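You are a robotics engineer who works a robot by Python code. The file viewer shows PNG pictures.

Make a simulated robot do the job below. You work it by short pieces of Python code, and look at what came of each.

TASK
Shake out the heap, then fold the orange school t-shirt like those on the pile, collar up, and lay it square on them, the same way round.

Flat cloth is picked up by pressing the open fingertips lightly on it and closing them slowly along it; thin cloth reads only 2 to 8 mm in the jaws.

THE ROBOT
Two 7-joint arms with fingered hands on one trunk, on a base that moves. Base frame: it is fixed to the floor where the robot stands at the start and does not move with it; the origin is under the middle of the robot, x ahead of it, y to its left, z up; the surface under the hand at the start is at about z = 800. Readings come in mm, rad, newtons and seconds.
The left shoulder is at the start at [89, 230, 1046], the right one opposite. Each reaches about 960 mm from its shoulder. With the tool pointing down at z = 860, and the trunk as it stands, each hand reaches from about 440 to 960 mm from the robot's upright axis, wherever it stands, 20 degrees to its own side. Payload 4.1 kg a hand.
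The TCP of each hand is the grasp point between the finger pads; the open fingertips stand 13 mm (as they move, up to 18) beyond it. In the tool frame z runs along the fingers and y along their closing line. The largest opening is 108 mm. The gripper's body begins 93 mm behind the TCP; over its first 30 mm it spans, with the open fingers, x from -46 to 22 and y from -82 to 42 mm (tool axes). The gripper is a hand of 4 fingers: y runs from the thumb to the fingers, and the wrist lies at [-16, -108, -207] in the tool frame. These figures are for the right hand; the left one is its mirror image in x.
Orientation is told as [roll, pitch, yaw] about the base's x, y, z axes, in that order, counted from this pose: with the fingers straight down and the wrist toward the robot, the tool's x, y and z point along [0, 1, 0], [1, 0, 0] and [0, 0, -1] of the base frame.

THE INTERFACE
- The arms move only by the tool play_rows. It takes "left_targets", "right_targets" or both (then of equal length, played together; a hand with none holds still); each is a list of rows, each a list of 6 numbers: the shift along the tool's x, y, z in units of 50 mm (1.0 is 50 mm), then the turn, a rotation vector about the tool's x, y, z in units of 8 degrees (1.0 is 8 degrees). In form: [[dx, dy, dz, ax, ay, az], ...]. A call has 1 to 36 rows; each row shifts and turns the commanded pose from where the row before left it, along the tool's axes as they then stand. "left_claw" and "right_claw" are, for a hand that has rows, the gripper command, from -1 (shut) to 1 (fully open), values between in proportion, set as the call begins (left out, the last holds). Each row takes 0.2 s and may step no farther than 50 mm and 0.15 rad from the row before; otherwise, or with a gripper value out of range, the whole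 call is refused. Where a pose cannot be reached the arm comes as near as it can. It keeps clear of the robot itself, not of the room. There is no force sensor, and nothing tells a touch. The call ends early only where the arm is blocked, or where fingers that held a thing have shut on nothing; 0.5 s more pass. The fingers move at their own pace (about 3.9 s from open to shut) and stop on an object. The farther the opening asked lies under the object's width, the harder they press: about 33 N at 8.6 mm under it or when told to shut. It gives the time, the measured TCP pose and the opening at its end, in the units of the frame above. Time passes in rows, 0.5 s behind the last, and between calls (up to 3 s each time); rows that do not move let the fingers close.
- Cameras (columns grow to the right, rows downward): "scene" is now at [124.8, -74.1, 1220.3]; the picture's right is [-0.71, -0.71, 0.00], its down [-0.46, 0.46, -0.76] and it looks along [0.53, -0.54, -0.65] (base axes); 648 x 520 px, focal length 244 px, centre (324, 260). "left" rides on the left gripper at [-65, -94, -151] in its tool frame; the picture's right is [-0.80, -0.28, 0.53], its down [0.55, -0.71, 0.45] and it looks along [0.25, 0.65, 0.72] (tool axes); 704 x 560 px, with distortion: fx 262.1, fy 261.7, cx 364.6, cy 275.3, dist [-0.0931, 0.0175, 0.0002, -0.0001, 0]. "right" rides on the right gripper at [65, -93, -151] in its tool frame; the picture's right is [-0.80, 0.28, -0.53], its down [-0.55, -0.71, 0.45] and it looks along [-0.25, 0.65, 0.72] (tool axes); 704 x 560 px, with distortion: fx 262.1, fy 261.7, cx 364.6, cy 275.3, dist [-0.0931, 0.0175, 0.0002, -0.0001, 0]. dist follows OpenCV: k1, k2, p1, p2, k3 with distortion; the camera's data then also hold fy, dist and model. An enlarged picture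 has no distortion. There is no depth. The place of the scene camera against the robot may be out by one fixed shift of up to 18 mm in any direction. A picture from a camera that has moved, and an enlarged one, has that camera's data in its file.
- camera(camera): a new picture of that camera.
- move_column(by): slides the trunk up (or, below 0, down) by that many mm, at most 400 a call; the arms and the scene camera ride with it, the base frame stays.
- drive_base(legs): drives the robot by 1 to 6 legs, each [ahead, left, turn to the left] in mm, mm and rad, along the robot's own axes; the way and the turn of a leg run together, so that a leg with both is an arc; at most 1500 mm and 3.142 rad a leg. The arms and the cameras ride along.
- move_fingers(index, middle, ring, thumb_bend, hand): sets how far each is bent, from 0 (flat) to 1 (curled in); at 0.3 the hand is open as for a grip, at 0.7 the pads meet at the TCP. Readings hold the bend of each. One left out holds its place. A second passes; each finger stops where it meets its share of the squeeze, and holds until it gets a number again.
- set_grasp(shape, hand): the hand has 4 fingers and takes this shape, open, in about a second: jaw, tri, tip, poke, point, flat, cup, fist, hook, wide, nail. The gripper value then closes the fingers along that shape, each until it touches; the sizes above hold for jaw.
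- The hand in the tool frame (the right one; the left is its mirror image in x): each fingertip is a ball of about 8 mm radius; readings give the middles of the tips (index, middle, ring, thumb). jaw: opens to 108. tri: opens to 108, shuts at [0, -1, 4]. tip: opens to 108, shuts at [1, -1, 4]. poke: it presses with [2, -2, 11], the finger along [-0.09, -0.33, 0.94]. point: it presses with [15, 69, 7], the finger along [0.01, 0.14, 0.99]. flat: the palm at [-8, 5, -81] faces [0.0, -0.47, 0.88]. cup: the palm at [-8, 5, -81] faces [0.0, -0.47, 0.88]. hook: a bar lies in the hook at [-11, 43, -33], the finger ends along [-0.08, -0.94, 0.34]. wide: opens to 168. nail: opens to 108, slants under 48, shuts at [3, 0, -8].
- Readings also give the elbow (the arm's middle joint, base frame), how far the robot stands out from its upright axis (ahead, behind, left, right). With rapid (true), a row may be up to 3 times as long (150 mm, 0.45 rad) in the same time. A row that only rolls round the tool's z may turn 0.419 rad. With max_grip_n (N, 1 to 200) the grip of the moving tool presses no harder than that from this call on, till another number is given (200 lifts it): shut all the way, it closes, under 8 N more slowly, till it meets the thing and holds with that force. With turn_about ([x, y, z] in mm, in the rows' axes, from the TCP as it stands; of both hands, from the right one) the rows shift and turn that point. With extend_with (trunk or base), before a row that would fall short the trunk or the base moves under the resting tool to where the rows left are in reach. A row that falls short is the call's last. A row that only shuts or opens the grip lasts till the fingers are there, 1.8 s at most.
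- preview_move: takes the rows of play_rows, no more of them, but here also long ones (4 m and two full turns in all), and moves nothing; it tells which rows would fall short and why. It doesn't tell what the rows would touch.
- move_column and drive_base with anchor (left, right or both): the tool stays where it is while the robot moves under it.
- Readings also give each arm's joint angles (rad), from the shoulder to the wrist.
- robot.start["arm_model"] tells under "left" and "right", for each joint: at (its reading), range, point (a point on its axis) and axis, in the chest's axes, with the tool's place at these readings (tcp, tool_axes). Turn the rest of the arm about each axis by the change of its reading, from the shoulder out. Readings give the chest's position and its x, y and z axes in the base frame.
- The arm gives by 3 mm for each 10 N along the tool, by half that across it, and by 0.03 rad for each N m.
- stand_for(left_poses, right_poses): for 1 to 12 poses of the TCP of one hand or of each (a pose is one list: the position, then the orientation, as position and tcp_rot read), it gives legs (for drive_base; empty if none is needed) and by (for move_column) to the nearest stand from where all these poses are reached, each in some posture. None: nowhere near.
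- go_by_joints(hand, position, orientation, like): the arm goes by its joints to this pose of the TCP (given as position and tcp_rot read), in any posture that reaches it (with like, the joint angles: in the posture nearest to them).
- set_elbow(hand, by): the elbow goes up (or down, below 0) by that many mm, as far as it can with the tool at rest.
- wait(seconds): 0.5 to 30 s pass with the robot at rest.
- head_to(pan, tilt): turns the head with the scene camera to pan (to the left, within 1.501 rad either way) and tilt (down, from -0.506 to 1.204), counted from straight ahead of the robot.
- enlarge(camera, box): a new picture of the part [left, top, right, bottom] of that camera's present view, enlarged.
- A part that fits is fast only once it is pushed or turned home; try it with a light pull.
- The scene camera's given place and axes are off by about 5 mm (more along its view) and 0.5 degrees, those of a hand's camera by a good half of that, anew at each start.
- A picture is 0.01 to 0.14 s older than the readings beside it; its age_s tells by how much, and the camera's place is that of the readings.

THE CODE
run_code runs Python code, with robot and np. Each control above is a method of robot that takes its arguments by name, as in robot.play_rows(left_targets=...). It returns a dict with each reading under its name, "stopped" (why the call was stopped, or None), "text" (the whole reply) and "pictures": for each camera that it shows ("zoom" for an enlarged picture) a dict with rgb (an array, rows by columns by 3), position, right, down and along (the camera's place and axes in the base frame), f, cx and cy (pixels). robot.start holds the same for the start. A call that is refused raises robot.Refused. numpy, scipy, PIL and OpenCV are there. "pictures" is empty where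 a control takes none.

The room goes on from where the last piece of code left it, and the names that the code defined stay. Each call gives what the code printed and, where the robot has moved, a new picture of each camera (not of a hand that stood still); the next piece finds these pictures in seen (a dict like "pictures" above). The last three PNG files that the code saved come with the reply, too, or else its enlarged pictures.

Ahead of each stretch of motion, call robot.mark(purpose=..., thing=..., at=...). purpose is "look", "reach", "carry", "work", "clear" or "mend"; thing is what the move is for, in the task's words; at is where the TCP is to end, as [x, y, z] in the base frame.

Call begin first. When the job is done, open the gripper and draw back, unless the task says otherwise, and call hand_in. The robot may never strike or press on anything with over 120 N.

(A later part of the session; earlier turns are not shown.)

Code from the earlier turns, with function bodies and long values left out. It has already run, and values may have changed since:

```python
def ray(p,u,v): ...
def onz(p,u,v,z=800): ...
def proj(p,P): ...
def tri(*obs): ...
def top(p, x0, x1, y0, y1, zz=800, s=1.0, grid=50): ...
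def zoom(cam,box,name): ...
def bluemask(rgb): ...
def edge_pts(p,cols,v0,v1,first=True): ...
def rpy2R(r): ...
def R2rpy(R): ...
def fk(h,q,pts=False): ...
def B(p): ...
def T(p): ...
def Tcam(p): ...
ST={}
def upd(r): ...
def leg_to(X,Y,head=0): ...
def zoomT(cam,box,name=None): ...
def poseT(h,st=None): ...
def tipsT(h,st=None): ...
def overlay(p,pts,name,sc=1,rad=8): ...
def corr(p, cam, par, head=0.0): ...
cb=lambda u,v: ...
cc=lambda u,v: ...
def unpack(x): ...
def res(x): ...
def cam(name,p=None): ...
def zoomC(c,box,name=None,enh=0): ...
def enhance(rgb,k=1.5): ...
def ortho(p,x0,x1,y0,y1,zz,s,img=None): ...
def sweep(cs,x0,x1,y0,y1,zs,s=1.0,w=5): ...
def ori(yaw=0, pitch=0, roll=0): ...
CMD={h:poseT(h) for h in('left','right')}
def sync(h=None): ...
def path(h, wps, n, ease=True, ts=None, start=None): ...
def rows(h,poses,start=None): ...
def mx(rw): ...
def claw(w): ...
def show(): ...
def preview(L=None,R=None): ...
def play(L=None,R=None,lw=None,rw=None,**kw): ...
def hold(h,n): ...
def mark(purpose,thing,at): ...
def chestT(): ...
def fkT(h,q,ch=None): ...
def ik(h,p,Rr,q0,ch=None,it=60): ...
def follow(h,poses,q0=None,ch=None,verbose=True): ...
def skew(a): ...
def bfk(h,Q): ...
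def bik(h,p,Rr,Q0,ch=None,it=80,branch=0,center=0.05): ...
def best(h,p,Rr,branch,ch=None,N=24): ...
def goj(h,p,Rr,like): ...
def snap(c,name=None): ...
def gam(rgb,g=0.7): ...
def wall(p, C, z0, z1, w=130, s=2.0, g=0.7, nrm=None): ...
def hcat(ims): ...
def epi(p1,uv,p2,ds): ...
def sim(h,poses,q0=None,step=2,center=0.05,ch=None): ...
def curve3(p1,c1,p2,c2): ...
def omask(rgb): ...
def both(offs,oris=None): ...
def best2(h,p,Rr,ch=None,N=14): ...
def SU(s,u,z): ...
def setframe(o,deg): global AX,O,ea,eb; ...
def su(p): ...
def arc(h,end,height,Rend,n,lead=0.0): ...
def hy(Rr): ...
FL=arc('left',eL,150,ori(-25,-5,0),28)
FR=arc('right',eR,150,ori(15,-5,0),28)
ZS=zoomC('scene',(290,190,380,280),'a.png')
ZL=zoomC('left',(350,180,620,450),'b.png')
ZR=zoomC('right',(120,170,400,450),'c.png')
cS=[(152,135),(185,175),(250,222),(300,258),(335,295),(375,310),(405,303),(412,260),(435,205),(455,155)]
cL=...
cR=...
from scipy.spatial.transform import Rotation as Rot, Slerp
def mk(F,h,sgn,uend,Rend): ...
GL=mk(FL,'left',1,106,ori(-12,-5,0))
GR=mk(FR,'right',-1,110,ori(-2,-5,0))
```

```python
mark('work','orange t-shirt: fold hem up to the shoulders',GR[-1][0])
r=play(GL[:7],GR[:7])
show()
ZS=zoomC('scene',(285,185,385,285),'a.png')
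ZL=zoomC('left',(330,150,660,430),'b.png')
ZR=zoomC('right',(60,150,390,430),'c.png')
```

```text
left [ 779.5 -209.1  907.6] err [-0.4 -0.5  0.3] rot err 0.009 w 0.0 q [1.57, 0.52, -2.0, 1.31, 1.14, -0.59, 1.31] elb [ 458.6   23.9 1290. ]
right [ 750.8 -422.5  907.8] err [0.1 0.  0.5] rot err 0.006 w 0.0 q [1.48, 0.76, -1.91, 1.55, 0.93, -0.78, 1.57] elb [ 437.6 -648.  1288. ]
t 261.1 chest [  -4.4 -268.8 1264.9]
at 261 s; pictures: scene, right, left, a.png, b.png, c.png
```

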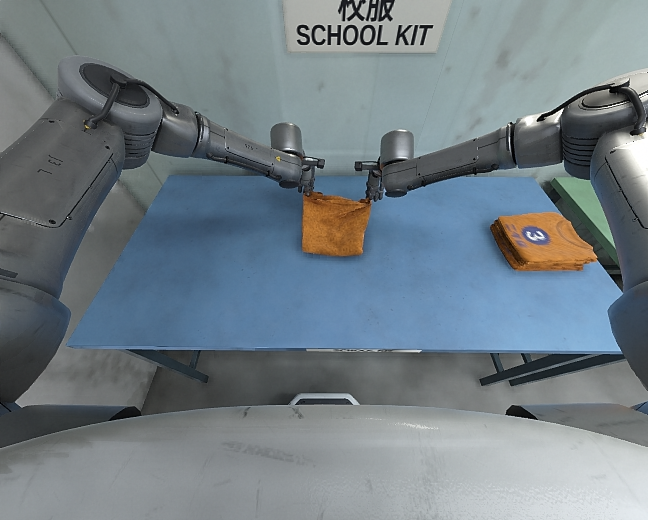

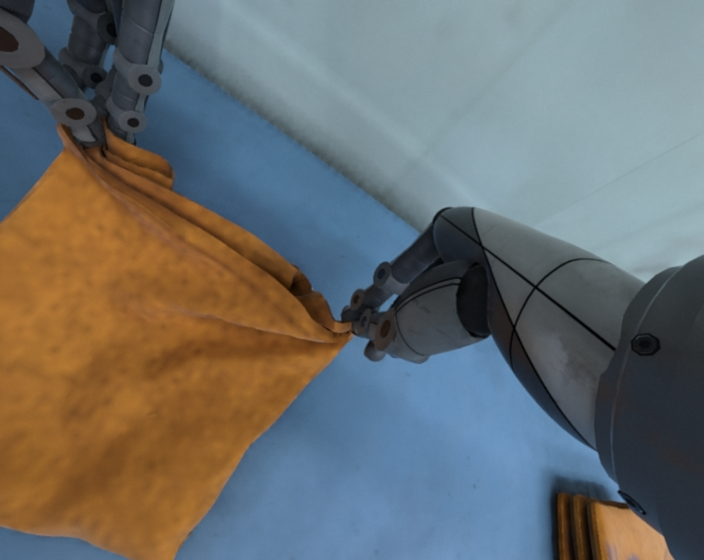

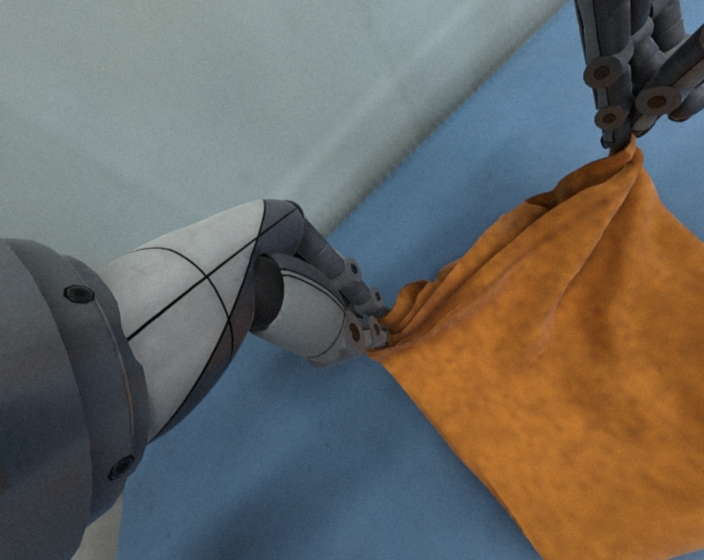

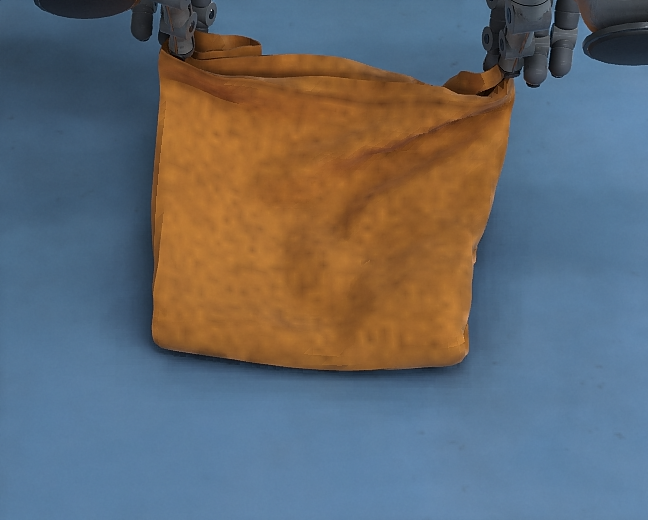

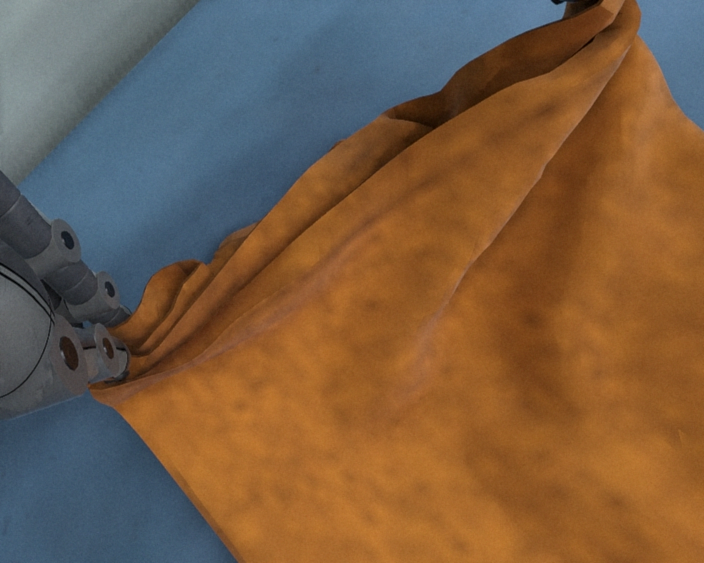

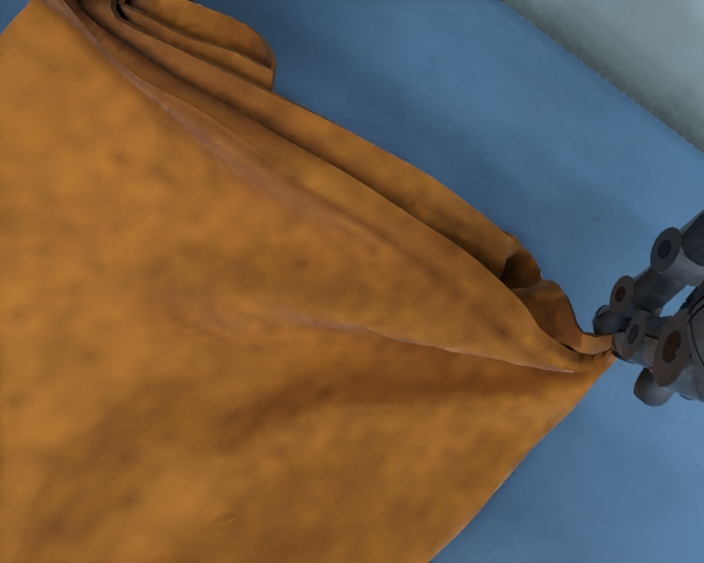

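```python
for uv in ((155,345),(320,368),(466,360)): print(su(np.array(onz(ZS,*uv,z=810))))
print(su(np.array(tri((ZS,261,42),(ZR,274,62))[0])))
HL=path('left',[(SU(426,103,870),ori(-13,-5,0)),(SU(434,97,838),ori(-15,-5,0))],7)
HR=path('right',[(SU(424,-106,870),ori(-1,-5,0)),(SU(432,-100,838),ori(1,-5,0))],7)
print(preview(HL,HR))
```

```text
[229.3  97.  810. ]
[225.5  -8.4 810. ]
[243.9 -98.4 810. ]
[417.7  55.2 900.3]
L (15.2, 0.016) R (15.2, 0.016) every row is in reach
left fingertips at the last pose, as now bent (base frame): [[655.0, -520.0, 833.0], [664.0, -504.0, 833.0], [675.0, -489.0, 838.0], [652.0, -507.0, 836.0]]
right fingertips at the last pose, as now bent (base frame): [[569.0, -672.0, 832.0], [544.0, -687.0, 842.0], [548.0, -707.0, 839.0], [562.0, -679.0, 839.0]]
None
at 261 s; pictures: scene
```

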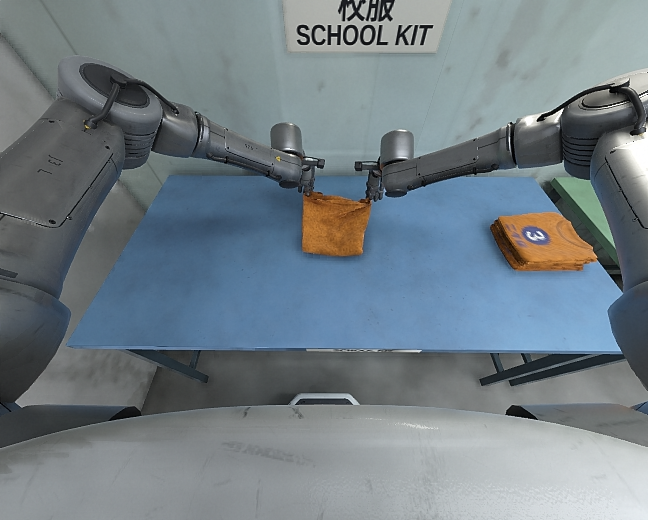

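```python
HL=path('left',[(SU(425,103,870),ori(-13,-5,0)),(SU(433,97,836),ori(-15,-5,0))],7)
HR=path('right',[(SU(421,-106,870),ori(-1,-5,0)),(SU(428,-100,836),ori(1,-5,0))],7)
mark('work','orange t-shirt: lay the hem on the shoulders',HR[-1][0])
r=play(HL,HR)
show()
ZS=zoomC('scene',(285,185,385,285),'a.png')
ZL=zoomC('left',(330,150,660,430),'b.png')
ZR=zoomC('right',(60,150,390,430),'c.png')
```

```text
left [ 802.6 -221.4  836.8] err [-0.3 -0.8  0.8] rot err 0.006 w 0.0 q [1.45, 0.35, -2.01, 1.0, 1.27, -0.49, 1.09] elb [ 457.5  -23.  1223. ]
right [ 772.7 -415.3  837.2] err [ 0.1 -0.   1.2] rot err 0.003 w 0.0 q [1.37, 0.63, -1.91, 1.31, 0.92, -0.67, 1.48] elb [ 445.3 -616.7 1229. ]
t 263.8 chest [  -4.2 -269.3 1265. ]
at 264 s; pictures: scene, right, left, a.png, b.png, c.png
```

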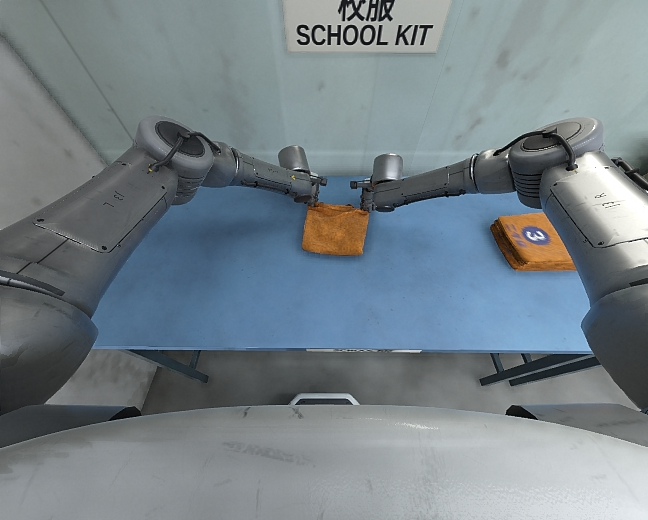

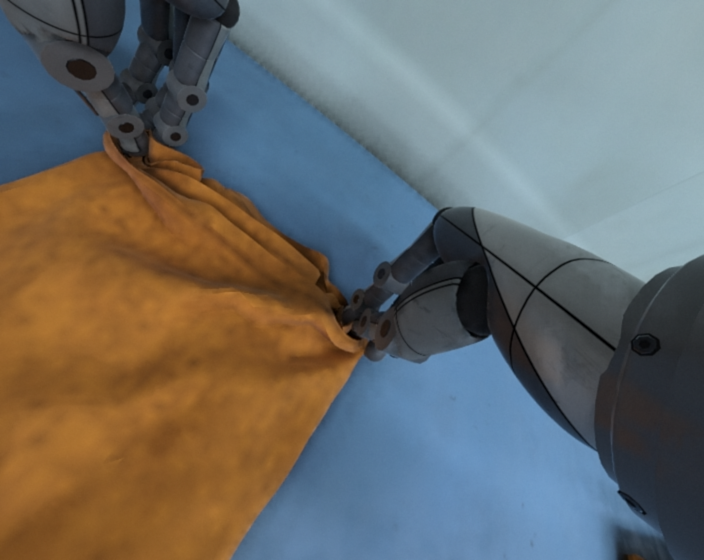

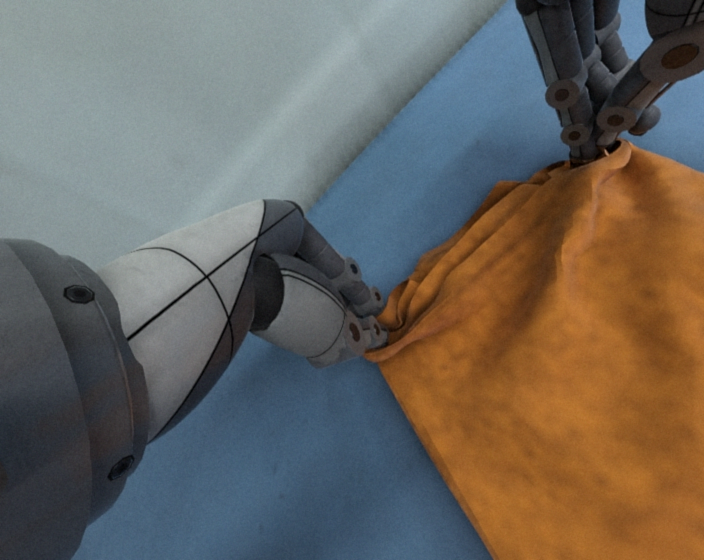

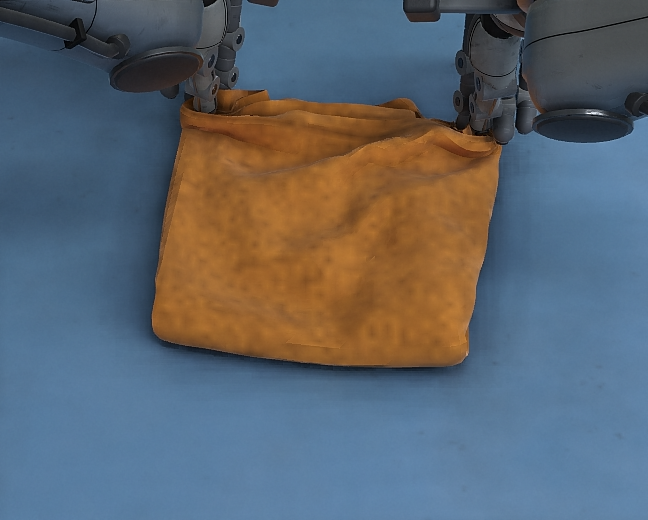

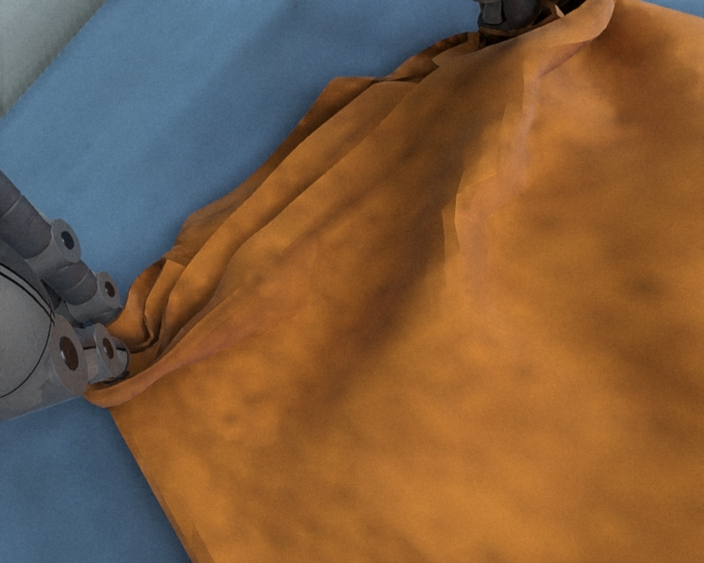

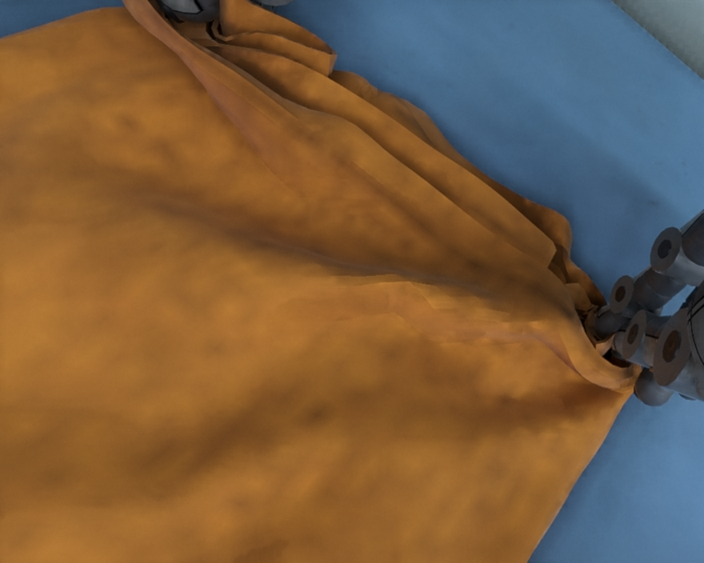

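```python
HL=path('left',[(SU(444,96,838),ori(-15,-3,0))],4,ease=False)+path('left',[(SU(452,96,858),ori(-15,0,0)),(SU(448,100,895),ori(-15,0,0))],6,start=(SU(444,96,838),ori(-15,-3,0)))
HR=path('right',[(SU(439,-99,838),ori(1,-3,0))],4,ease=False)+path('right',[(SU(448,-98,858),ori(1,0,0)),(SU(444,-102,895),ori(1,0,0))],6,start=(SU(439,-99,838),ori(1,-3,0)))
print(preview(HL,HR))
mark('clear','orange t-shirt: let go of the hem',HR[-1][0])
r=play(HL,HR,lw=22,rw=22)
show()
ZS=zoomC('scene',(285,185,385,285),'a.png')
ZL=zoomC('left',(330,150,704,480),'b.png')
ZR=zoomC('right',(20,150,390,480),'c.png')
```

```text
L (13.9, 0.028) R (13.9, 0.028) every row is in reach
left fingertips at the last pose, as now bent (base frame): [[669.0, -525.0, 891.0], [678.0, -509.0, 891.0], [689.0, -493.0, 896.0], [665.0, -511.0, 893.0]]
right fingertips at the last pose, as now bent (base frame): [[578.0, -680.0, 890.0], [553.0, -695.0, 898.0], [557.0, -715.0, 896.0], [571.0, -687.0, 896.0]]
None
left [ 817.  -219.6  896.1] err [-1.2 -0.   1.1] rot err 0.003 w 23.8 q [1.52, 0.44, -1.99, 1.13, 1.12, -0.49, 1.23] elb [ 460.2    1.9 1262. ]
right [ 787.7 -419.6  895.6] err [-0.4 -0.2  0.6] rot err 0.004 w 21.0 q [1.43, 0.71, -1.89, 1.41, 0.83, -0.7, 1.54] elb [ 441.2 -635.7 1262. ]
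t 266.8 chest [  -4.1 -269.  1265.4]
at 267 s; pictures: scene, right, left, a.png, b.png, c.png
```

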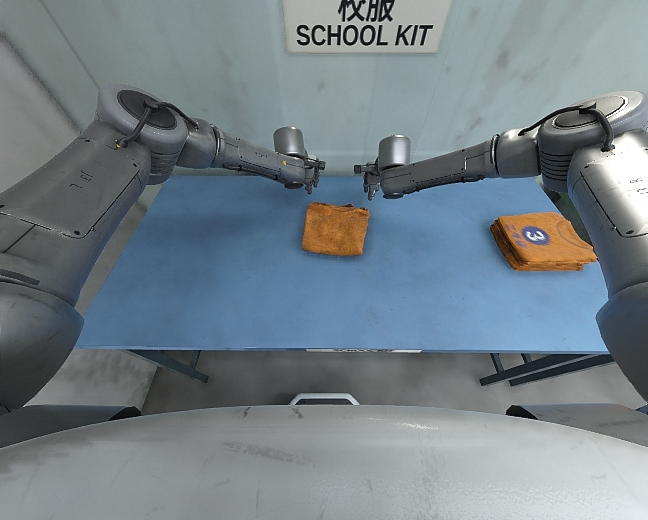

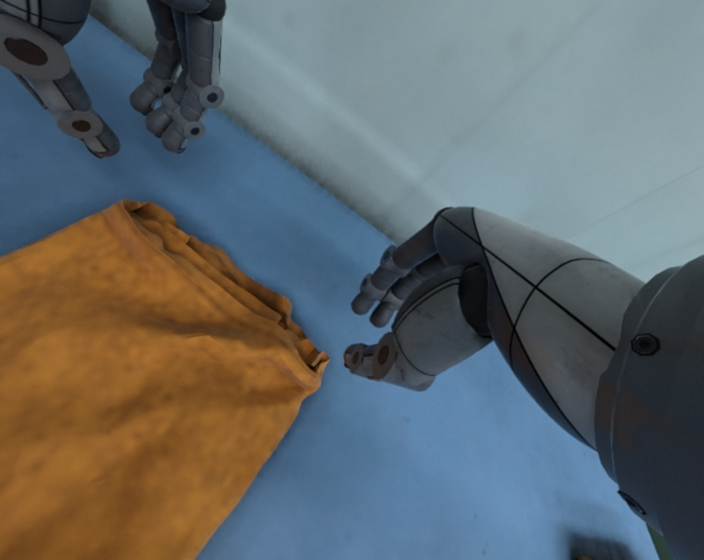

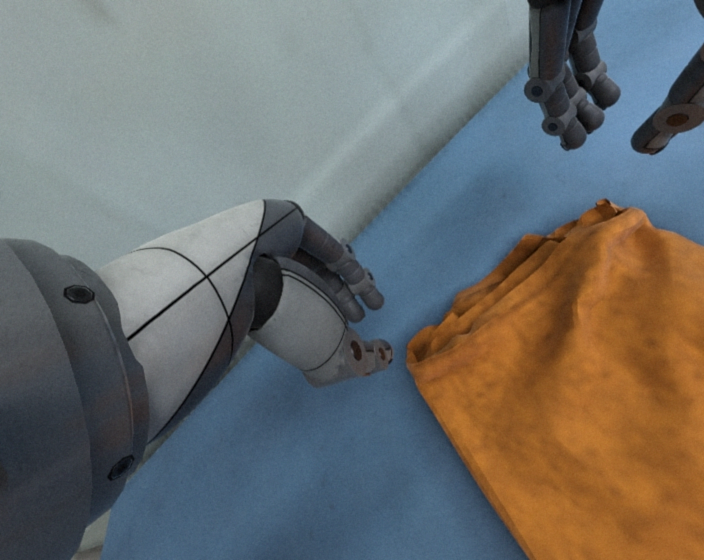

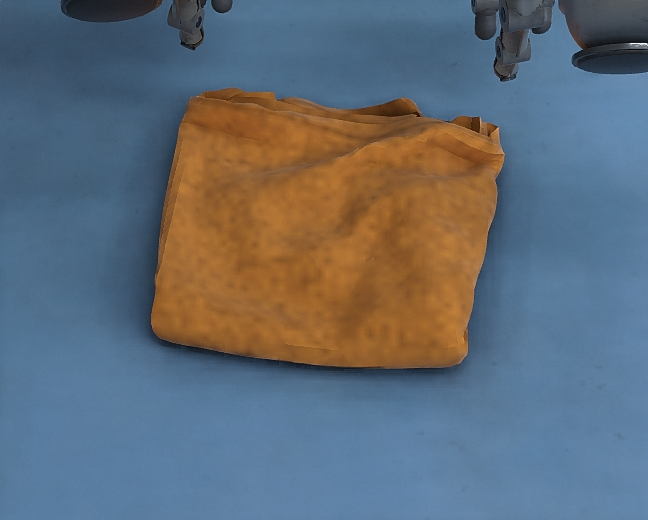

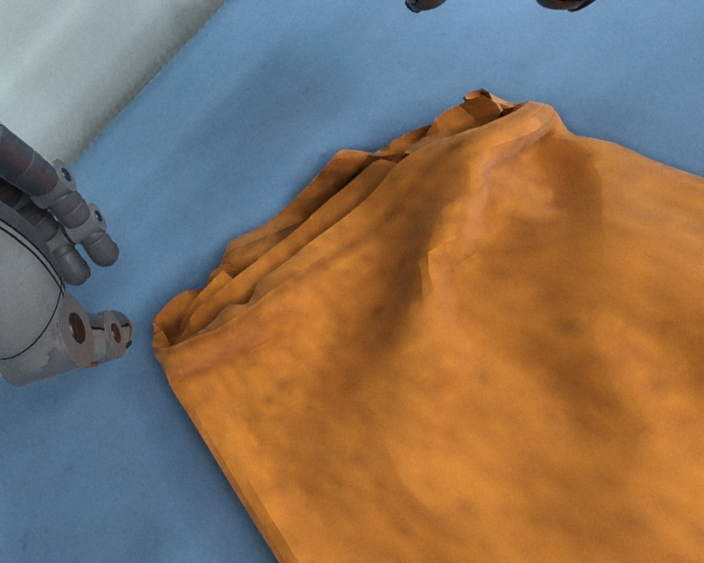

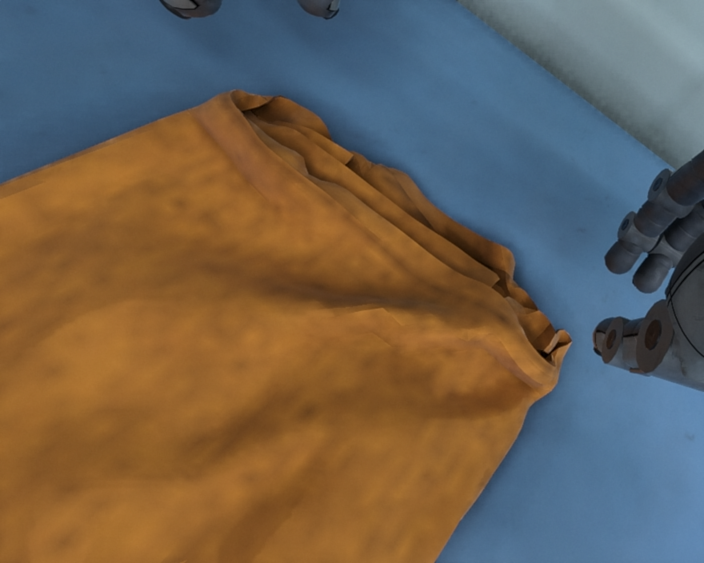

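```python
im=top(ZS,560,880,-460,-170,zz=815,s=2.0,grid=50); im.save('a.png')
ZP=zoomC('scene',(480,190,610,290),'b.png')
ZF=zoomC('scene',(297,225,372,270),'c.png')
print('hemL',tri((ZS,192,98),(ZL,157,328),(ZR,232,92)))
print('hemR',tri((ZS,480,118),(ZL,480,92),(ZR,565,333)))
print('collarR',tri((ZS,405,99),(ZL,340,151),(ZR,510,248)))
for uv in ((153,325),(165,340),(240,352),(320,363),(400,367),(455,365),(467,350)): print(np.round(onz(ZS,*uv,z=808)),np.round(su(np.array(onz(ZS,*uv,z=808)))))
```

```text
hemL (array([ 811.9, -213.5,  827.6]), [3.6, 7.1, 3.9])
hemR (array([ 782.3, -416.2,  838. ]), [4.4, 1.6, 3.1])
collarR (array([ 818.7, -367.2,  821.8]), [3.9, 2.4, 2.1])
[ 619. -192.  808.] [247. 102. 808.]
[ 607. -200.  808.] [236.  92. 808.]
[ 598. -248.  808.] [233.  43. 808.]
[ 589. -299.  808.] [231.  -8. 808.]
[ 586. -349.  808.] [235. -58. 808.]
[ 588. -383.  808.] [241. -92. 808.]
[ 600. -392.  808.] [254. -99. 808.]
at 267 s; pictures: a.png, b.png, c.png
```

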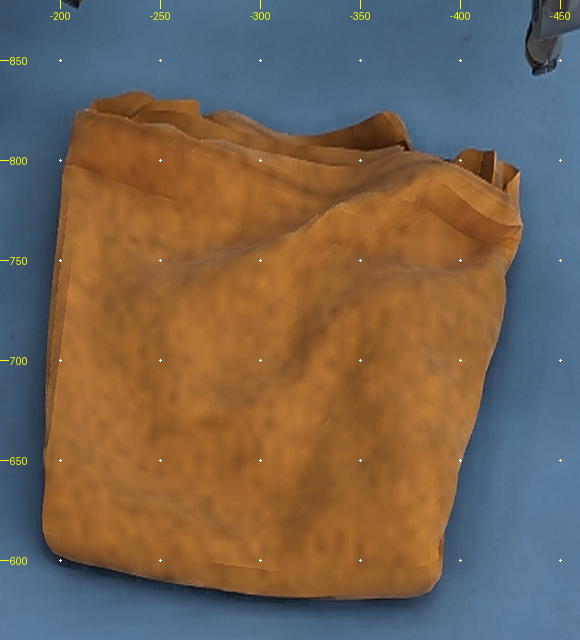

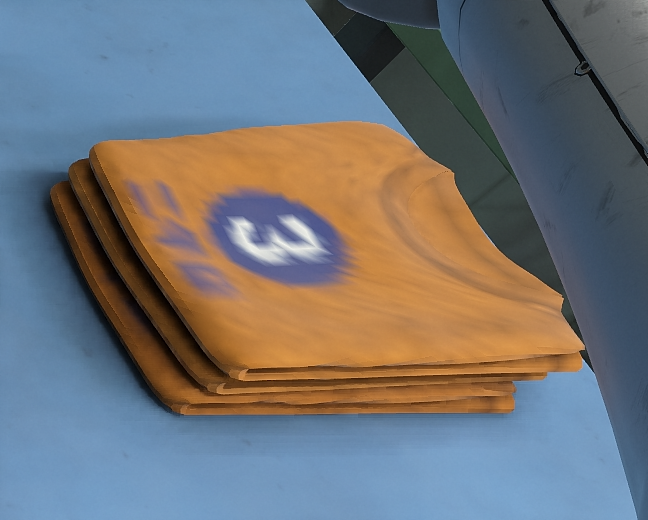

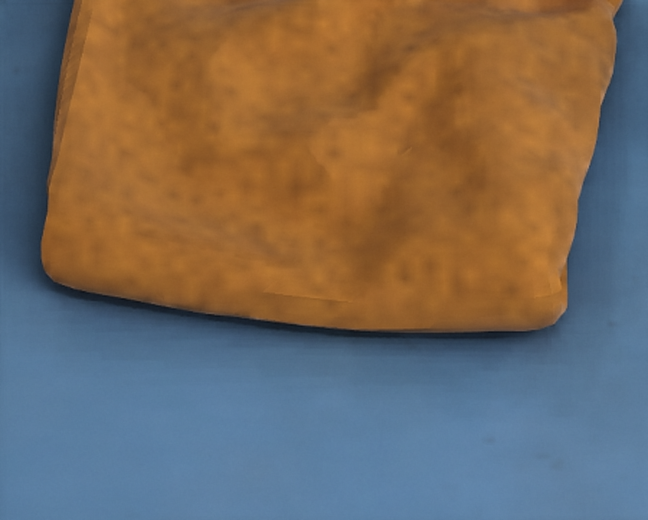

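```python
print(ST['left_fingertips'],ST['right_fingertips'])
for h in ('left','right'):
    p,Rr=poseT(h); print(h,np.round((tipsT(h)-p)@Rr,1))
print([ (j['range']) for j in robot.start['arm_model']['left']['joints']] if 'joints' in robot.start['arm_model']['left'] else robot.start['arm_model']['left'])
print(ST['robot x, y, heading'], ST['stands out'], ST['chest position'])
AL=path('left',[(SU(350,110,915),ori(-90,-8,0)),(SU(250,75,880),ori(-170,-22,0)),(SU(246,68,850),ori(-186,-25,0))],32)
AR=path('right',[(SU(340,-100,915),ori(-2,10,0)),(SU(248,-70,880),ori(-5,22,0)),(SU(246,-66,850),ori(-6,25,0))],32)
print(preview(AL,AR))
sim('left',AL,step=4); sim('right',AR,step=8)
```

```text
[[-8.0, 18.6, 4.1], [10.0, 18.8, 3.5], [28.1, 18.6, 0.9], [1.6, -20.1, 3.0]] [[7.9, 19.1, 4.4], [-9.9, 18.7, 3.7], [-27.7, 19.2, 0.7], [-0.6, -19.8, 2.9]]
left [[ -8.   18.6   4.1]
 [ 10.   18.8   3.5]
 [ 28.1  18.6   0.9]
 [  1.6 -20.1   3. ]]
right [[  7.9  19.1   4.4]
 [ -9.9  18.7   3.7]
 [-27.7  19.2   0.7]
 [ -0.6 -19.8   2.9]]
{'at': [2.08637, 0.53128, -1.17094, 1.22836, -1.70135, 1.66312, -2.00067], 'range': [[-1.15192, 2.96706], [-0.40143, 2.56563], [-2.56563, 2.56563], [0.03491, 2.51327], [-2.86234, 2.86234], [-2.00713, 2.00713], [-3.00197, 3.00197]], 'point': [[67.1, 167.9, 0.1], [86.0, 231.9, 31.1], [183.1, 240.9, 91.8], [409.3, 230.8, 238.5], [463.7, 148.2, 287.1], [478.4, -82.0, 325.1], [511.7, -82.2, 281.3]], 'axis': [[0.0008, -0.956, -0.2934], [-0.4954, -0.2553, 0.8303], [-0.8453, -0.0784, -0.5285], [0.5342, -0.1399, -0.8337], [-0.2757, 0.9035, -0.3283], [0.7228, 0.42, 0.5488], [-0.6056, 0.0023, 0.7958]], 'slides': [False, False, False, False, False, False, False], 'tcp': [587.7, -98.9, 118.7], 'tool_axes': [[-0.0014, 1.0, -0.004], [1.0, 0.0014, 0.0047], [0.0047, -0.004, -1.0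]]}
[-114.3, -243.6, -0.378] [890.0, 290.0, 350.0, 460.0] [-106.5, -247.1, 1265.4]
L (11.8, 0.102) R (10.0, 0.017) every row is in reach
left fingertips at the last pose, as now bent (base frame): [[471.0, -429.0, 838.0], [462.0, -444.0, 838.0], [452.0, -459.0, 842.0], [497.0, -453.0, 856.0]]
right fingertips at the last pose, as now bent (base frame): [[435.0, -561.0, 854.0], [426.0, -577.0, 855.0], [416.0, -592.0, 859.0], [399.0, -552.0, 840.0]]
None
3 [ 798. -211.  903.] [1.43, 0.52, -1.76, 1.19, 1.26, -0.54, 0.69] [0.] [0.81] [ 458.   39. 1242.]
7 [ 768. -202.  911.] [1.38, 0.57, -1.55, 1.21, 1.61, -0.66, -0.07] [0.] [0.97] [ 452.   62. 1235.]
11 [ 738. -198.  915.] [1.32, 0.56, -1.34, 1.15, 1.78, -0.94, -0.65] [0.] [0.96] [ 449.   62. 1215.]
15 [ 707. -198.  914.] [1.29, 0.52, -1.24, 1.15, 1.79, -1.17, -1.02] [0.] [0.84] [ 449.   54. 1203.]
19 [ 671. -203.  908.] [1.28, 0.53, -1.25, 1.27, 1.76, -1.29, -1.28] [0.] [0.71] [ 447.   56. 1199.]
23 [ 638. -211.  897.] [1.29, 0.52, -1.33, 1.4, 1.72, -1.36, -1.52] [0.] [0.65] [ 449.   52. 1202.]
27 [ 618. -219.  880.] [1.33, 0.49, -1.44, 1.48, 1.68, -1.39, -1.78] [0.] [0.62] [ 453.   39. 1209.]
31 [ 614. -225.  850.] [1.32, 0.47, -1.53, 1.51, 1.6, -1.34, -1.98] [0.] [0.67] [ 453.   32. 1201.]
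7 [ 733. -414.  911.] [1.2, 0.82, -1.57, 1.68, 0.52, -1.0, 1.58] [0.] [0.83] [ 411. -691. 1205.]
15 [ 672. -400.  914.] [1.02, 0.83, -1.45, 1.91, 0.25, -1.24, 1.68] [0.] [0.61] [ 382. -712. 1157.]
23 [ 607. -370.  893.] [0.83, 0.73, -1.42, 2.01, -0.08, -1.46, 1.73] [0.] [0.5] [ 352. -699. 1082.]
31 [ 596. -358.  850.] [0.62, 0.6, -1.33, 1.88, -0.36, -1.44, 1.67] [0.] [0.57] [ 302. -672. 1007.]
at 267 s; pictures: scene
```

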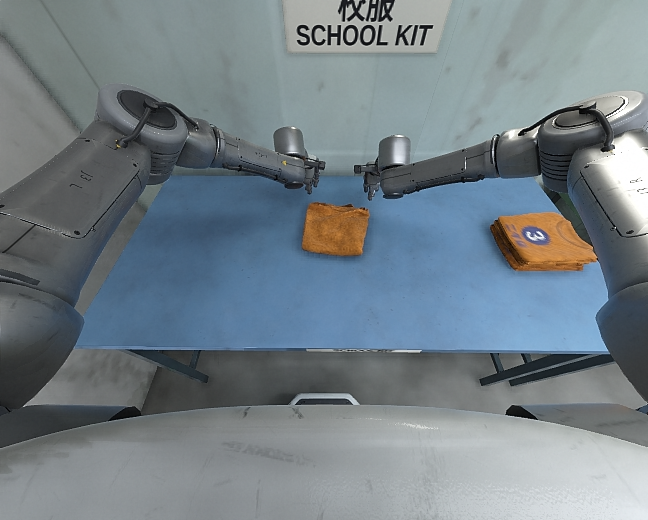

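```python
def pair(c,ang,pitchR,pitchL,d=134):
    # c centre; ang = yaw of right hand; left is at +90 deg from that heading
    e=np.array([-np.sin(np.radians(ang)),np.cos(np.radians(ang)),0])
    c=np.array(c,float)
    return (c+e*d/2,ori(ang-180,pitchL,0)),(c-e*d/2,ori(ang,pitchR,0))
def pairpath(keys,n):
    # keys: list of (x,y,z,ang,pitch,d); smooth, eased
    from scipy.interpolate import PchipInterpolator
    K=np.array(keys,float)
    w=np.r_[0,np.cumsum(np.sqrt((np.diff(K[:,:3],axis=0)**2).sum(1)+(2.5*np.diff(K[:,3]))**2+(2*np.diff(K[:,4]))**2))]; w/=w[-1]
    f=PchipInterpolator(w,K)
    t=np.arange(1,n+1)/n; t=0.5*t+0.5*t*t*(3-2*t) if False else t*t*(3-2*t)
    L=[];Rr=[]
    for k in f(t):
        a,b=pair(k[:3],k[3],k[4],-k[4],k[5]); L.append(a);Rr.append(b)
    return L,Rr
c0=SU(255,1,822)
for by in (-900,-960,-1020):
    dy=-268-by
    keys=[(c0[0],c0[1],822,-6,25,134),(650,-300,930,-6,15,134),(700,-305,1060,-6,0,134),(690,-320,1120,20,0,134),(645,-1105+dy,1110,94,0,134)]
    L1,R1=pairpath(keys,30)
    keys=[(645,-1105+dy,1110,94,0,134),(637,-980+dy,975,94,-12,134),(629,-870+dy,875,94,-25,134)]
    L2,R2=pairpath(keys,12)
    print('base Y',by)
    sim('left',AL+L1+L2,step=8); print(); sim('right',AR+R1+R2,step=8)
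```

```text
base Y -900
7 [ 768. -202.  911.] [1.38, 0.57, -1.55, 1.21, 1.61, -0.66, -0.07] [0.] [0.97] [ 452.   62. 1235.]
15 [ 707. -198.  914.] [1.29, 0.52, -1.24, 1.15, 1.79, -1.17, -1.02] [0.] [0.84] [ 449.   54. 1203.]
23 [ 638. -211.  897.] [1.29, 0.52, -1.33, 1.4, 1.72, -1.36, -1.52] [0.] [0.65] [ 449.   52. 1202.]
31 [ 614. -225.  850.] [1.32, 0.47, -1.53, 1.51, 1.6, -1.34, -1.98] [0.] [0.67] [ 453.   32. 1201.]
39 [ 653. -233.  919.] [1.45, 0.37, -1.47, 1.18, 1.86, -1.56, -2.21] [0.] [0.45] [ 464.  -19. 1241.]
47 [ 679. -249. 1114.] [1.75, 0.03, -1.19, 0.14, 2.0, -2.01, -2.33] [41.2] [0.0] [ 453. -124. 1341.]
55 [ 594. -401. 1116.] [1.85, -0.19, -2.14, 0.03, 2.86, -1.7, -1.27] [90.] [0.0] [ 398. -253. 1305.]
63 [ 577. -462. 1091.] [1.84, -0.32, -2.23, 0.03, 2.86, -1.47, -0.92] [114.6] [0.0] [ 373. -286. 1283.]
71 [ 564. -261.  891.] [1.26, 0.01, -1.51, 0.03, 2.86, -1.58, -1.72] [188.5] [0.0] [ 421. -129. 1127.]
73 [ 562. -243.  875.] [1.21, 0.05, -1.46, 0.03, 2.86, -1.6, -1.79] [183.] [0.0] [ 420. -110. 1114.]

7 [ 733. -414.  911.] [1.2, 0.82, -1.57, 1.68, 0.52, -1.0, 1.58] [0.] [0.83] [ 411. -691. 1205.]
15 [ 672. -400.  914.] [1.02, 0.83, -1.45, 1.91, 0.25, -1.24, 1.68] [0.] [0.61] [ 382. -712. 1157.]
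23 [ 607. -370.  893.] [0.83, 0.73, -1.42, 2.01, -0.08, -1.46, 1.73] [0.] [0.5] [ 352. -699. 1082.]
31 [ 596. -358.  850.] [0.62, 0.6, -1.33, 1.88, -0.36, -1.44, 1.67] [0.] [0.57] [ 302. -672. 1007.]
39 [ 639. -366.  919.] [0.7, 0.59, -1.08, 1.94, -0.03, -1.5, 1.41] [0.] [0.51] [ 331. -664. 1029.]
47 [ 707. -380. 1114.] [1.24, 0.84, -1.01, 1.85, 0.94, -1.38, 1.03] [0.] [0.63] [ 416. -693. 1239.]
55 [ 723. -436. 1116.] [1.28, 0.89, -0.89, 1.43, 1.79, -1.27, -0.55] [0.] [0.74] [ 412. -704. 1263.]
63 [ 711. -452. 1091.] [1.29, 0.84, -0.9, 1.28, 1.93, -1.44, -0.95] [0.] [0.57] [ 421. -688. 1260.]
71 [ 697. -252.  891.] [1.32, 0.29, -1.29, 1.04, 1.53, -1.23, -0.68] [0.] [0.69] [ 459. -491. 1187.]
73 [ 696. -233.  875.] [1.33, 0.2, -1.31, 0.93, 1.51, -1.23, -0.69] [0.] [0.61] [ 455. -458. 1182.]
base Y -960
7 [ 768. -202.  911.] [1.38, 0.57, -1.55, 1.21, 1.61, -0.66, -0.07] [0.] [0.97] [ 452.   62. 1235.]
15 [ 707. -198.  914.] [1.29, 0.52, -1.24, 1.15, 1.79, -1.17, -1.02] [0.] [0.84] [ 449.   54. 1203.]
23 [ 638. -211.  897.] [1.29, 0.52, -1.33, 1.4, 1.72, -1.36, -1.52] [0.] [0.65] [ 449.   52. 1202.]
31 [ 614. -225.  850.] [1.32, 0.47, -1.53, 1.51, 1.6, -1.34, -1.98] [0.] [0.67] [ 453.   32. 1201.]
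39 [ 651. -233.  914.] [1.44, 0.38, -1.47, 1.2, 1.85, -1.54, -2.2] [0.] [0.46] [ 464.  -16. 1238.]
47 [ 690. -245. 1102.] [1.7, 0.28, -1.03, 0.64, 1.88, -2.01, -2.19] [82.8] [0.0] [ 448. -135. 1353.]
55 [ 597. -358. 1116.] [1.56, 0.54, -1.17, 1.51, 2.0, -1.16, -0.67] [0.] [0.85] [ 461.   29. 1309.]
63 [ 577. -402. 1091.] [1.52, 0.54, -1.26, 1.74, 1.61, -0.91, -0.02] [0.] [0.77] [ 461.   33. 1294.]
71 [ 564. -201.  891.] [0.84, 0.89, -1.06, 1.82, 1.88, -0.63, -0.88] [0.] [0.69] [ 333.  216. 1123.]
73 [ 562. -183.  875.] [0.73, 0.87, -0.95, 1.78, 1.93, -0.7, -1.01] [0.] [0.74] [ 311.  221. 1097.]

7 [ 733. -414.  911.] [1.2, 0.82, -1.57, 1.68, 0.52, -1.0, 1.58] [0.] [0.83] [ 411. -691. 1205.]
15 [ 672. -400.  914.] [1.02, 0.83, -1.45, 1.91, 0.25, -1.24, 1.68] [0.] [0.61] [ 382. -712. 1157.]
23 [ 607. -370.  893.] [0.83, 0.73, -1.42, 2.01, -0.08, -1.46, 1.73] [0.] [0.5] [ 352. -699. 1082.]
31 [ 596. -358.  850.] [0.62, 0.6, -1.33, 1.88, -0.36, -1.44, 1.67] [0.] [0.57] [ 302. -672. 1007.]
39 [ 637. -366.  914.] [0.68, 0.59, -1.09, 1.94, -0.05, -1.49, 1.42] [0.] [0.52] [ 328. -664. 1026.]
47 [ 702. -378. 1102.] [1.22, 0.81, -1.02, 1.87, 0.87, -1.46, 1.17] [0.] [0.55] [ 418. -686. 1228.]
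55 [ 724. -400. 1116.] [1.3, 0.85, -0.92, 1.46, 1.73, -1.22, -0.42] [0.] [0.79] [ 420. -690. 1264.]
63 [ 711. -392. 1091.] [1.32, 0.76, -0.92, 1.3, 1.88, -1.39, -0.86] [0.] [0.61] [ 435. -658. 1257.]
71 [ 697. -192.  891.] [1.37, 0.12, -1.28, 0.82, 1.54, -1.23, -0.72] [0.] [0.52] [ 451. -421. 1190.]
73 [ 696. -173.  875.] [1.39, -0.02, -1.29, 0.6, 1.54, -1.23, -0.8] [0.] [0.38] [ 435. -370. 1186.]
base Y -1020
7 [ 768. -202.  911.] [1.38, 0.57, -1.55, 1.21, 1.61, -0.66, -0.07] [0.] [0.97] [ 452.   62. 1235.]
15 [ 707. -198.  914.] [1.29, 0.52, -1.24, 1.15, 1.79, -1.17, -1.02] [0.] [0.84] [ 449.   54. 1203.]
23 [ 638. -211.  897.] [1.29, 0.52, -1.33, 1.4, 1.72, -1.36, -1.52] [0.] [0.65] [ 449.   52. 1202.]
31 [ 614. -225.  850.] [1.32, 0.47, -1.53, 1.51, 1.6, -1.34, -1.98] [0.] [0.67] [ 453.   32. 1201.]
39 [ 650. -232.  911.] [1.44, 0.38, -1.47, 1.21, 1.84, -1.53, -2.19] [0.] [0.47] [ 464.  -14. 1236.]
47 [ 696. -243. 1094.] [1.68, 0.2, -1.1, 0.54, 1.87, -2.01, -2.31] [43.5] [0.0] [ 445. -160. 1317.]
55 [ 599. -320. 1116.] [1.58, 0.63, -1.23, 1.54, 2.11, -1.15, -0.78] [0.] [0.75] [ 454.   57. 1327.]
63 [ 577. -342. 1091.] [1.52, 0.7, -1.3, 1.84, 1.68, -0.86, -0.08] [0.] [0.67] [ 447.   87. 1309.]
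71 [ 564. -141.  891.] [0.77, 0.97, -0.97, 1.79, 2.02, -0.73, -1.04] [0.] [0.72] [ 306.  244. 1129.]
73 [ 562. -123.  875.] [0.66, 0.94, -0.84, 1.74, 2.04, -0.82, -1.14] [0.] [0.78] [ 285.  244. 1100.]

7 [ 733. -414.  911.] [1.2, 0.82, -1.57, 1.68, 0.52, -1.0, 1.58] [0.] [0.83] [ 411. -691. 1205.]
15 [ 672. -400.  914.] [1.02, 0.83, -1.45, 1.91, 0.25, -1.24, 1.68] [0.] [0.61] [ 382. -712. 1157.]
23 [ 607. -370.  893.] [0.83, 0.73, -1.42, 2.01, -0.08, -1.46, 1.73] [0.] [0.5] [ 352. -699. 1082.]
31 [ 596. -358.  850.] [0.62, 0.6, -1.33, 1.88, -0.36, -1.44, 1.67] [0.] [0.57] [ 302. -672. 1007.]
39 [ 636. -366.  911.] [0.68, 0.59, -1.09, 1.93, -0.07, -1.48, 1.42] [0.] [0.52] [ 326. -664. 1024.]
47 [ 699. -377. 1094.] [1.21, 0.79, -1.03, 1.88, 0.83, -1.5, 1.24] [0.] [0.5] [ 420. -681. 1221.]
55 [ 724. -366. 1116.] [1.32, 0.81, -0.95, 1.48, 1.68, -1.18, -0.32] [0.] [0.83] [ 429. -673. 1265.]
63 [ 711. -332. 1091.] [1.35, 0.66, -0.94, 1.29, 1.84, -1.36, -0.78] [0.] [0.65] [ 450. -622. 1256.]
71 [ 697. -132.  891.] [1.48, -0.22, -1.22, 0.22, 1.61, -1.24, -0.98] [11.9] [0.18] [ 426. -342. 1195.]
73 [ 696. -113.  875.] [1.46, -0.26, -1.28, 0.22, 1.6, -1.23, -0.94] [30.4] [0.14] [ 418. -332. 1186.]
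at 267 s; pictures: none, as the robot has not moved
```

```python
for bx,by in ((30,-940),):
    dy=-268-by; dx=-13-bx
    keys=[(c0[0],c0[1],822,-6,25,134),(612,-297,920,-6,27,134),(600,-305,1020,2,27,134),(598,-330,1095,35,18,134),(645+dx,-1105+dy,1110,94,0,134)]
    L1,R1=pairpath(keys,36)
    keys=[(645+dx,-1105+dy,1110,94,0,134),(637+dx,-980+dy,975,94,-12,134),(629+dx,-870+dy,875,94,-30,134)]
    L2,R2=pairpath(keys,12)
    print('base Y',by)
    sim('left',AL+L1+L2,step=4); print(); sim('right',AR+R1+R2,step=4)
```

```text
base Y -940
3 [ 798. -211.  903.] [1.43, 0.52, -1.76, 1.19, 1.26, -0.54, 0.69] [0.] [0.81] [ 458.   39. 1242.]
7 [ 768. -202.  911.] [1.38, 0.57, -1.55, 1.21, 1.61, -0.66, -0.07] [0.] [0.97] [ 452.   62. 1235.]
11 [ 738. -198.  915.] [1.32, 0.56, -1.34, 1.15, 1.78, -0.94, -0.65] [0.] [0.96] [ 449.   62. 1215.]
15 [ 707. -198.  914.] [1.29, 0.52, -1.24, 1.15, 1.79, -1.17, -1.02] [0.] [0.84] [ 449.   54. 1203.]
19 [ 671. -203.  908.] [1.28, 0.53, -1.25, 1.27, 1.76, -1.29, -1.28] [0.] [0.71] [ 447.   56. 1199.]
23 [ 638. -211.  897.] [1.29, 0.52, -1.33, 1.4, 1.72, -1.36, -1.52] [0.] [0.65] [ 449.   52. 1202.]
27 [ 618. -219.  880.] [1.33, 0.49, -1.44, 1.48, 1.68, -1.39, -1.78] [0.] [0.62] [ 453.   39. 1209.]
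31 [ 614. -225.  850.] [1.32, 0.47, -1.53, 1.51, 1.6, -1.34, -1.98] [0.] [0.67] [ 453.   32. 1201.]
35 [ 621. -227.  839.] [1.31, 0.45, -1.54, 1.47, 1.59, -1.33, -2.01] [0.] [0.68] [ 452.   26. 1195.]
39 [ 620. -229.  885.] [1.38, 0.5, -1.52, 1.56, 1.62, -1.35, -1.95] [0.] [0.66] [ 457.   36. 1227.]
43 [ 615. -232.  952.] [1.49, 0.56, -1.5, 1.65, 1.72, -1.39, -1.89] [0.] [0.62] [ 459.   44. 1275.]
47 [ 596. -239. 1026.] [1.61, 0.62, -1.46, 1.74, 1.84, -1.41, -1.7] [0.] [0.6] [ 456.   49. 1329.]
51 [ 568. -263. 1087.] [1.69, 0.62, -1.39, 1.7, 2.04, -1.4, -1.31] [0.] [0.61] [ 452.   42. 1361.]
55 [ 546. -309. 1102.] [1.65, 0.6, -1.3, 1.7, 2.04, -1.27, -0.86] [0.] [0.73] [ 455.   39. 1349.]
59 [ 536. -368. 1108.] [1.62, 0.56, -1.26, 1.75, 1.89, -1.09, -0.41] [0.] [0.76] [ 459.   30. 1332.]
63 [ 534. -418. 1110.] [1.61, 0.52, -1.28, 1.8, 1.68, -0.94, -0.02] [0.] [0.72] [ 462.   15. 1323.]
67 [ 535. -438. 1110.] [1.6, 0.49, -1.29, 1.81, 1.55, -0.91, 0.15] [0.] [0.71] [ 464.    6. 1316.]
71 [ 532. -380. 1044.] [1.41, 0.63, -1.32, 1.96, 1.4, -0.79, 0.13] [0.] [0.55] [ 450.   77. 1258.]
75 [ 524. -267.  931.] [1.04, 0.89, -1.33, 2.04, 1.47, -0.45, -0.31] [0.] [0.47] [ 372.  198. 1174.]
79 [ 519. -203.  875.] [0.69, 0.91, -1.0, 1.9, 1.99, -0.57, -1.05] [0.] [0.62] [ 294.  234. 1095.]

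3 [ 765. -418.  904.] [1.3, 0.77, -1.68, 1.52, 0.68, -0.86, 1.52] [0.] [0.88] [ 429. -666. 1228.]
7 [ 733. -414.  911.] [1.2, 0.82, -1.57, 1.68, 0.52, -1.0, 1.58] [0.] [0.83] [ 411. -691. 1205.]
11 [ 703. -408.  915.] [1.11, 0.84, -1.49, 1.8, 0.38, -1.12, 1.63] [0.] [0.71] [ 396. -705. 1182.]
15 [ 672. -400.  914.] [1.02, 0.83, -1.45, 1.91, 0.25, -1.24, 1.68] [0.] [0.61] [ 382. -712. 1157.]
19 [ 637. -386.  907.] [0.93, 0.8, -1.43, 1.99, 0.09, -1.37, 1.72] [0.] [0.53] [ 368. -710. 1123.]
23 [ 607. -370.  893.] [0.83, 0.73, -1.42, 2.01, -0.08, -1.46, 1.73] [0.] [0.5] [ 352. -699. 1082.]
27 [ 597. -361.  874.] [0.72, 0.66, -1.39, 1.96, -0.24, -1.48, 1.71] [0.] [0.52] [ 329. -685. 1042.]
31 [ 596. -358.  850.] [0.62, 0.6, -1.33, 1.88, -0.36, -1.44, 1.67] [0.] [0.57] [ 302. -672. 1007.]
35 [ 607. -360.  839.] [0.56, 0.57, -1.25, 1.82, -0.41, -1.37, 1.62] [0.] [0.63] [ 287. -665.  990.]
39 [ 606. -362.  885.] [0.54, 0.56, -1.16, 1.92, -0.4, -1.43, 1.5] [0.] [0.58] [ 282. -664.  986.]
43 [ 603. -366.  952.] [0.54, 0.55, -1.03, 2.07, -0.34, -1.52, 1.32] [0.] [0.44] [ 286. -660.  987.]
47 [ 603. -373. 1026.] [0.59, 0.6, -0.89, 2.23, -0.15, -1.52, 1.14] [0.] [0.28] [ 301. -678. 1010.]
51 [ 629. -383. 1087.] [0.75, 0.86, -0.73, 2.24, 0.51, -1.2, 0.85] [0.] [0.27] [ 327. -746. 1104.]
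55 [ 651. -393. 1102.] [0.95, 1.01, -0.76, 2.04, 1.22, -0.96, 0.27] [0.] [0.48] [ 347. -769. 1191.]
59 [ 664. -408. 1108.] [1.1, 0.97, -0.77, 1.76, 1.71, -1.13, -0.34] [0.] [0.75] [ 377. -746. 1226.]
63 [ 668. -422. 1110.] [1.19, 0.91, -0.79, 1.58, 1.86, -1.35, -0.67] [0.] [0.66] [ 399. -720. 1241.]
67 [ 669. -428. 1110.] [1.23, 0.9, -0.82, 1.52, 1.91, -1.41, -0.79] [0.] [0.6] [ 405. -712. 1252.]
71 [ 665. -370. 1044.] [1.23, 0.79, -0.96, 1.55, 1.78, -1.3, -0.7] [0.] [0.7] [ 423. -678. 1229.]
75 [ 658. -257.  931.] [1.29, 0.46, -1.23, 1.38, 1.51, -1.24, -0.52] [0.] [0.77] [ 457. -555. 1196.]
79 [ 653. -193.  875.] [1.35, 0.16, -1.38, 1.05, 1.45, -1.26, -0.49] [0.] [0.56] [ 453. -440. 1183.]
at 267 s; pictures: none, as the robot has not moved
```

```python
AL=path('left',[(SU(350,110,915),ori(-90,-8,0)),(SU(256,75,882),ori(-170,-22,0)),(SU(244,68,850),ori(-186,-25,0))],28)
AR=path('right',[(SU(340,-100,912),ori(-2,10,0)),(SU(254,-70,880),ori(-5,22,0)),(SU(244,-66,850),ori(-6,25,0))],28)
mark('reach','fold edge of the orange t-shirt',SU(247,-66,824))
r=play(AL,AR,lw=36,rw=36)
show()
ZS=zoomC('scene',(290,200,385,280),'a.png')
ZL=zoomC('left',(280,220,560,450),'b.png')
ZR=zoomC('right',(130,200,450,450),'c.png')
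for h in ('left','right'): print(h,np.round([su(t) for t in tipsT(h)],1))
```

```text
left [ 611.3 -225.3  850.5] err [-0.4 -0.4  0.5] rot err 0.004 w 35.4 q [1.41, 0.48, -1.66, 1.53, 1.69, -1.23, -1.98] elb [ 455.1   24.7 1234. ]
right [ 593.9 -358.5  850.7] err [-0.6 -0.6  0.7] rot err 0.004 w 33.4 q [1.12, 0.67, -1.94, 1.95, -0.1, -1.55, 2.22] elb [ 407.4 -656.1 1147. ]
t 273.4 chest [  -5.2 -269.  1265.3]
left [[222.   76.4 836. ]
 [223.3  57.4 836.3]
 [220.3  39.6 840. ]
 [268.6  66.6 858. ]]
right [[269.4 -58.  858.3]
 [268.2 -75.8 858.1]
 [268.  -93.9 861.7]
 [221.  -69.8 837.2]]
at 273 s; pictures: scene, right, left, a.png, b.png, c.png
```

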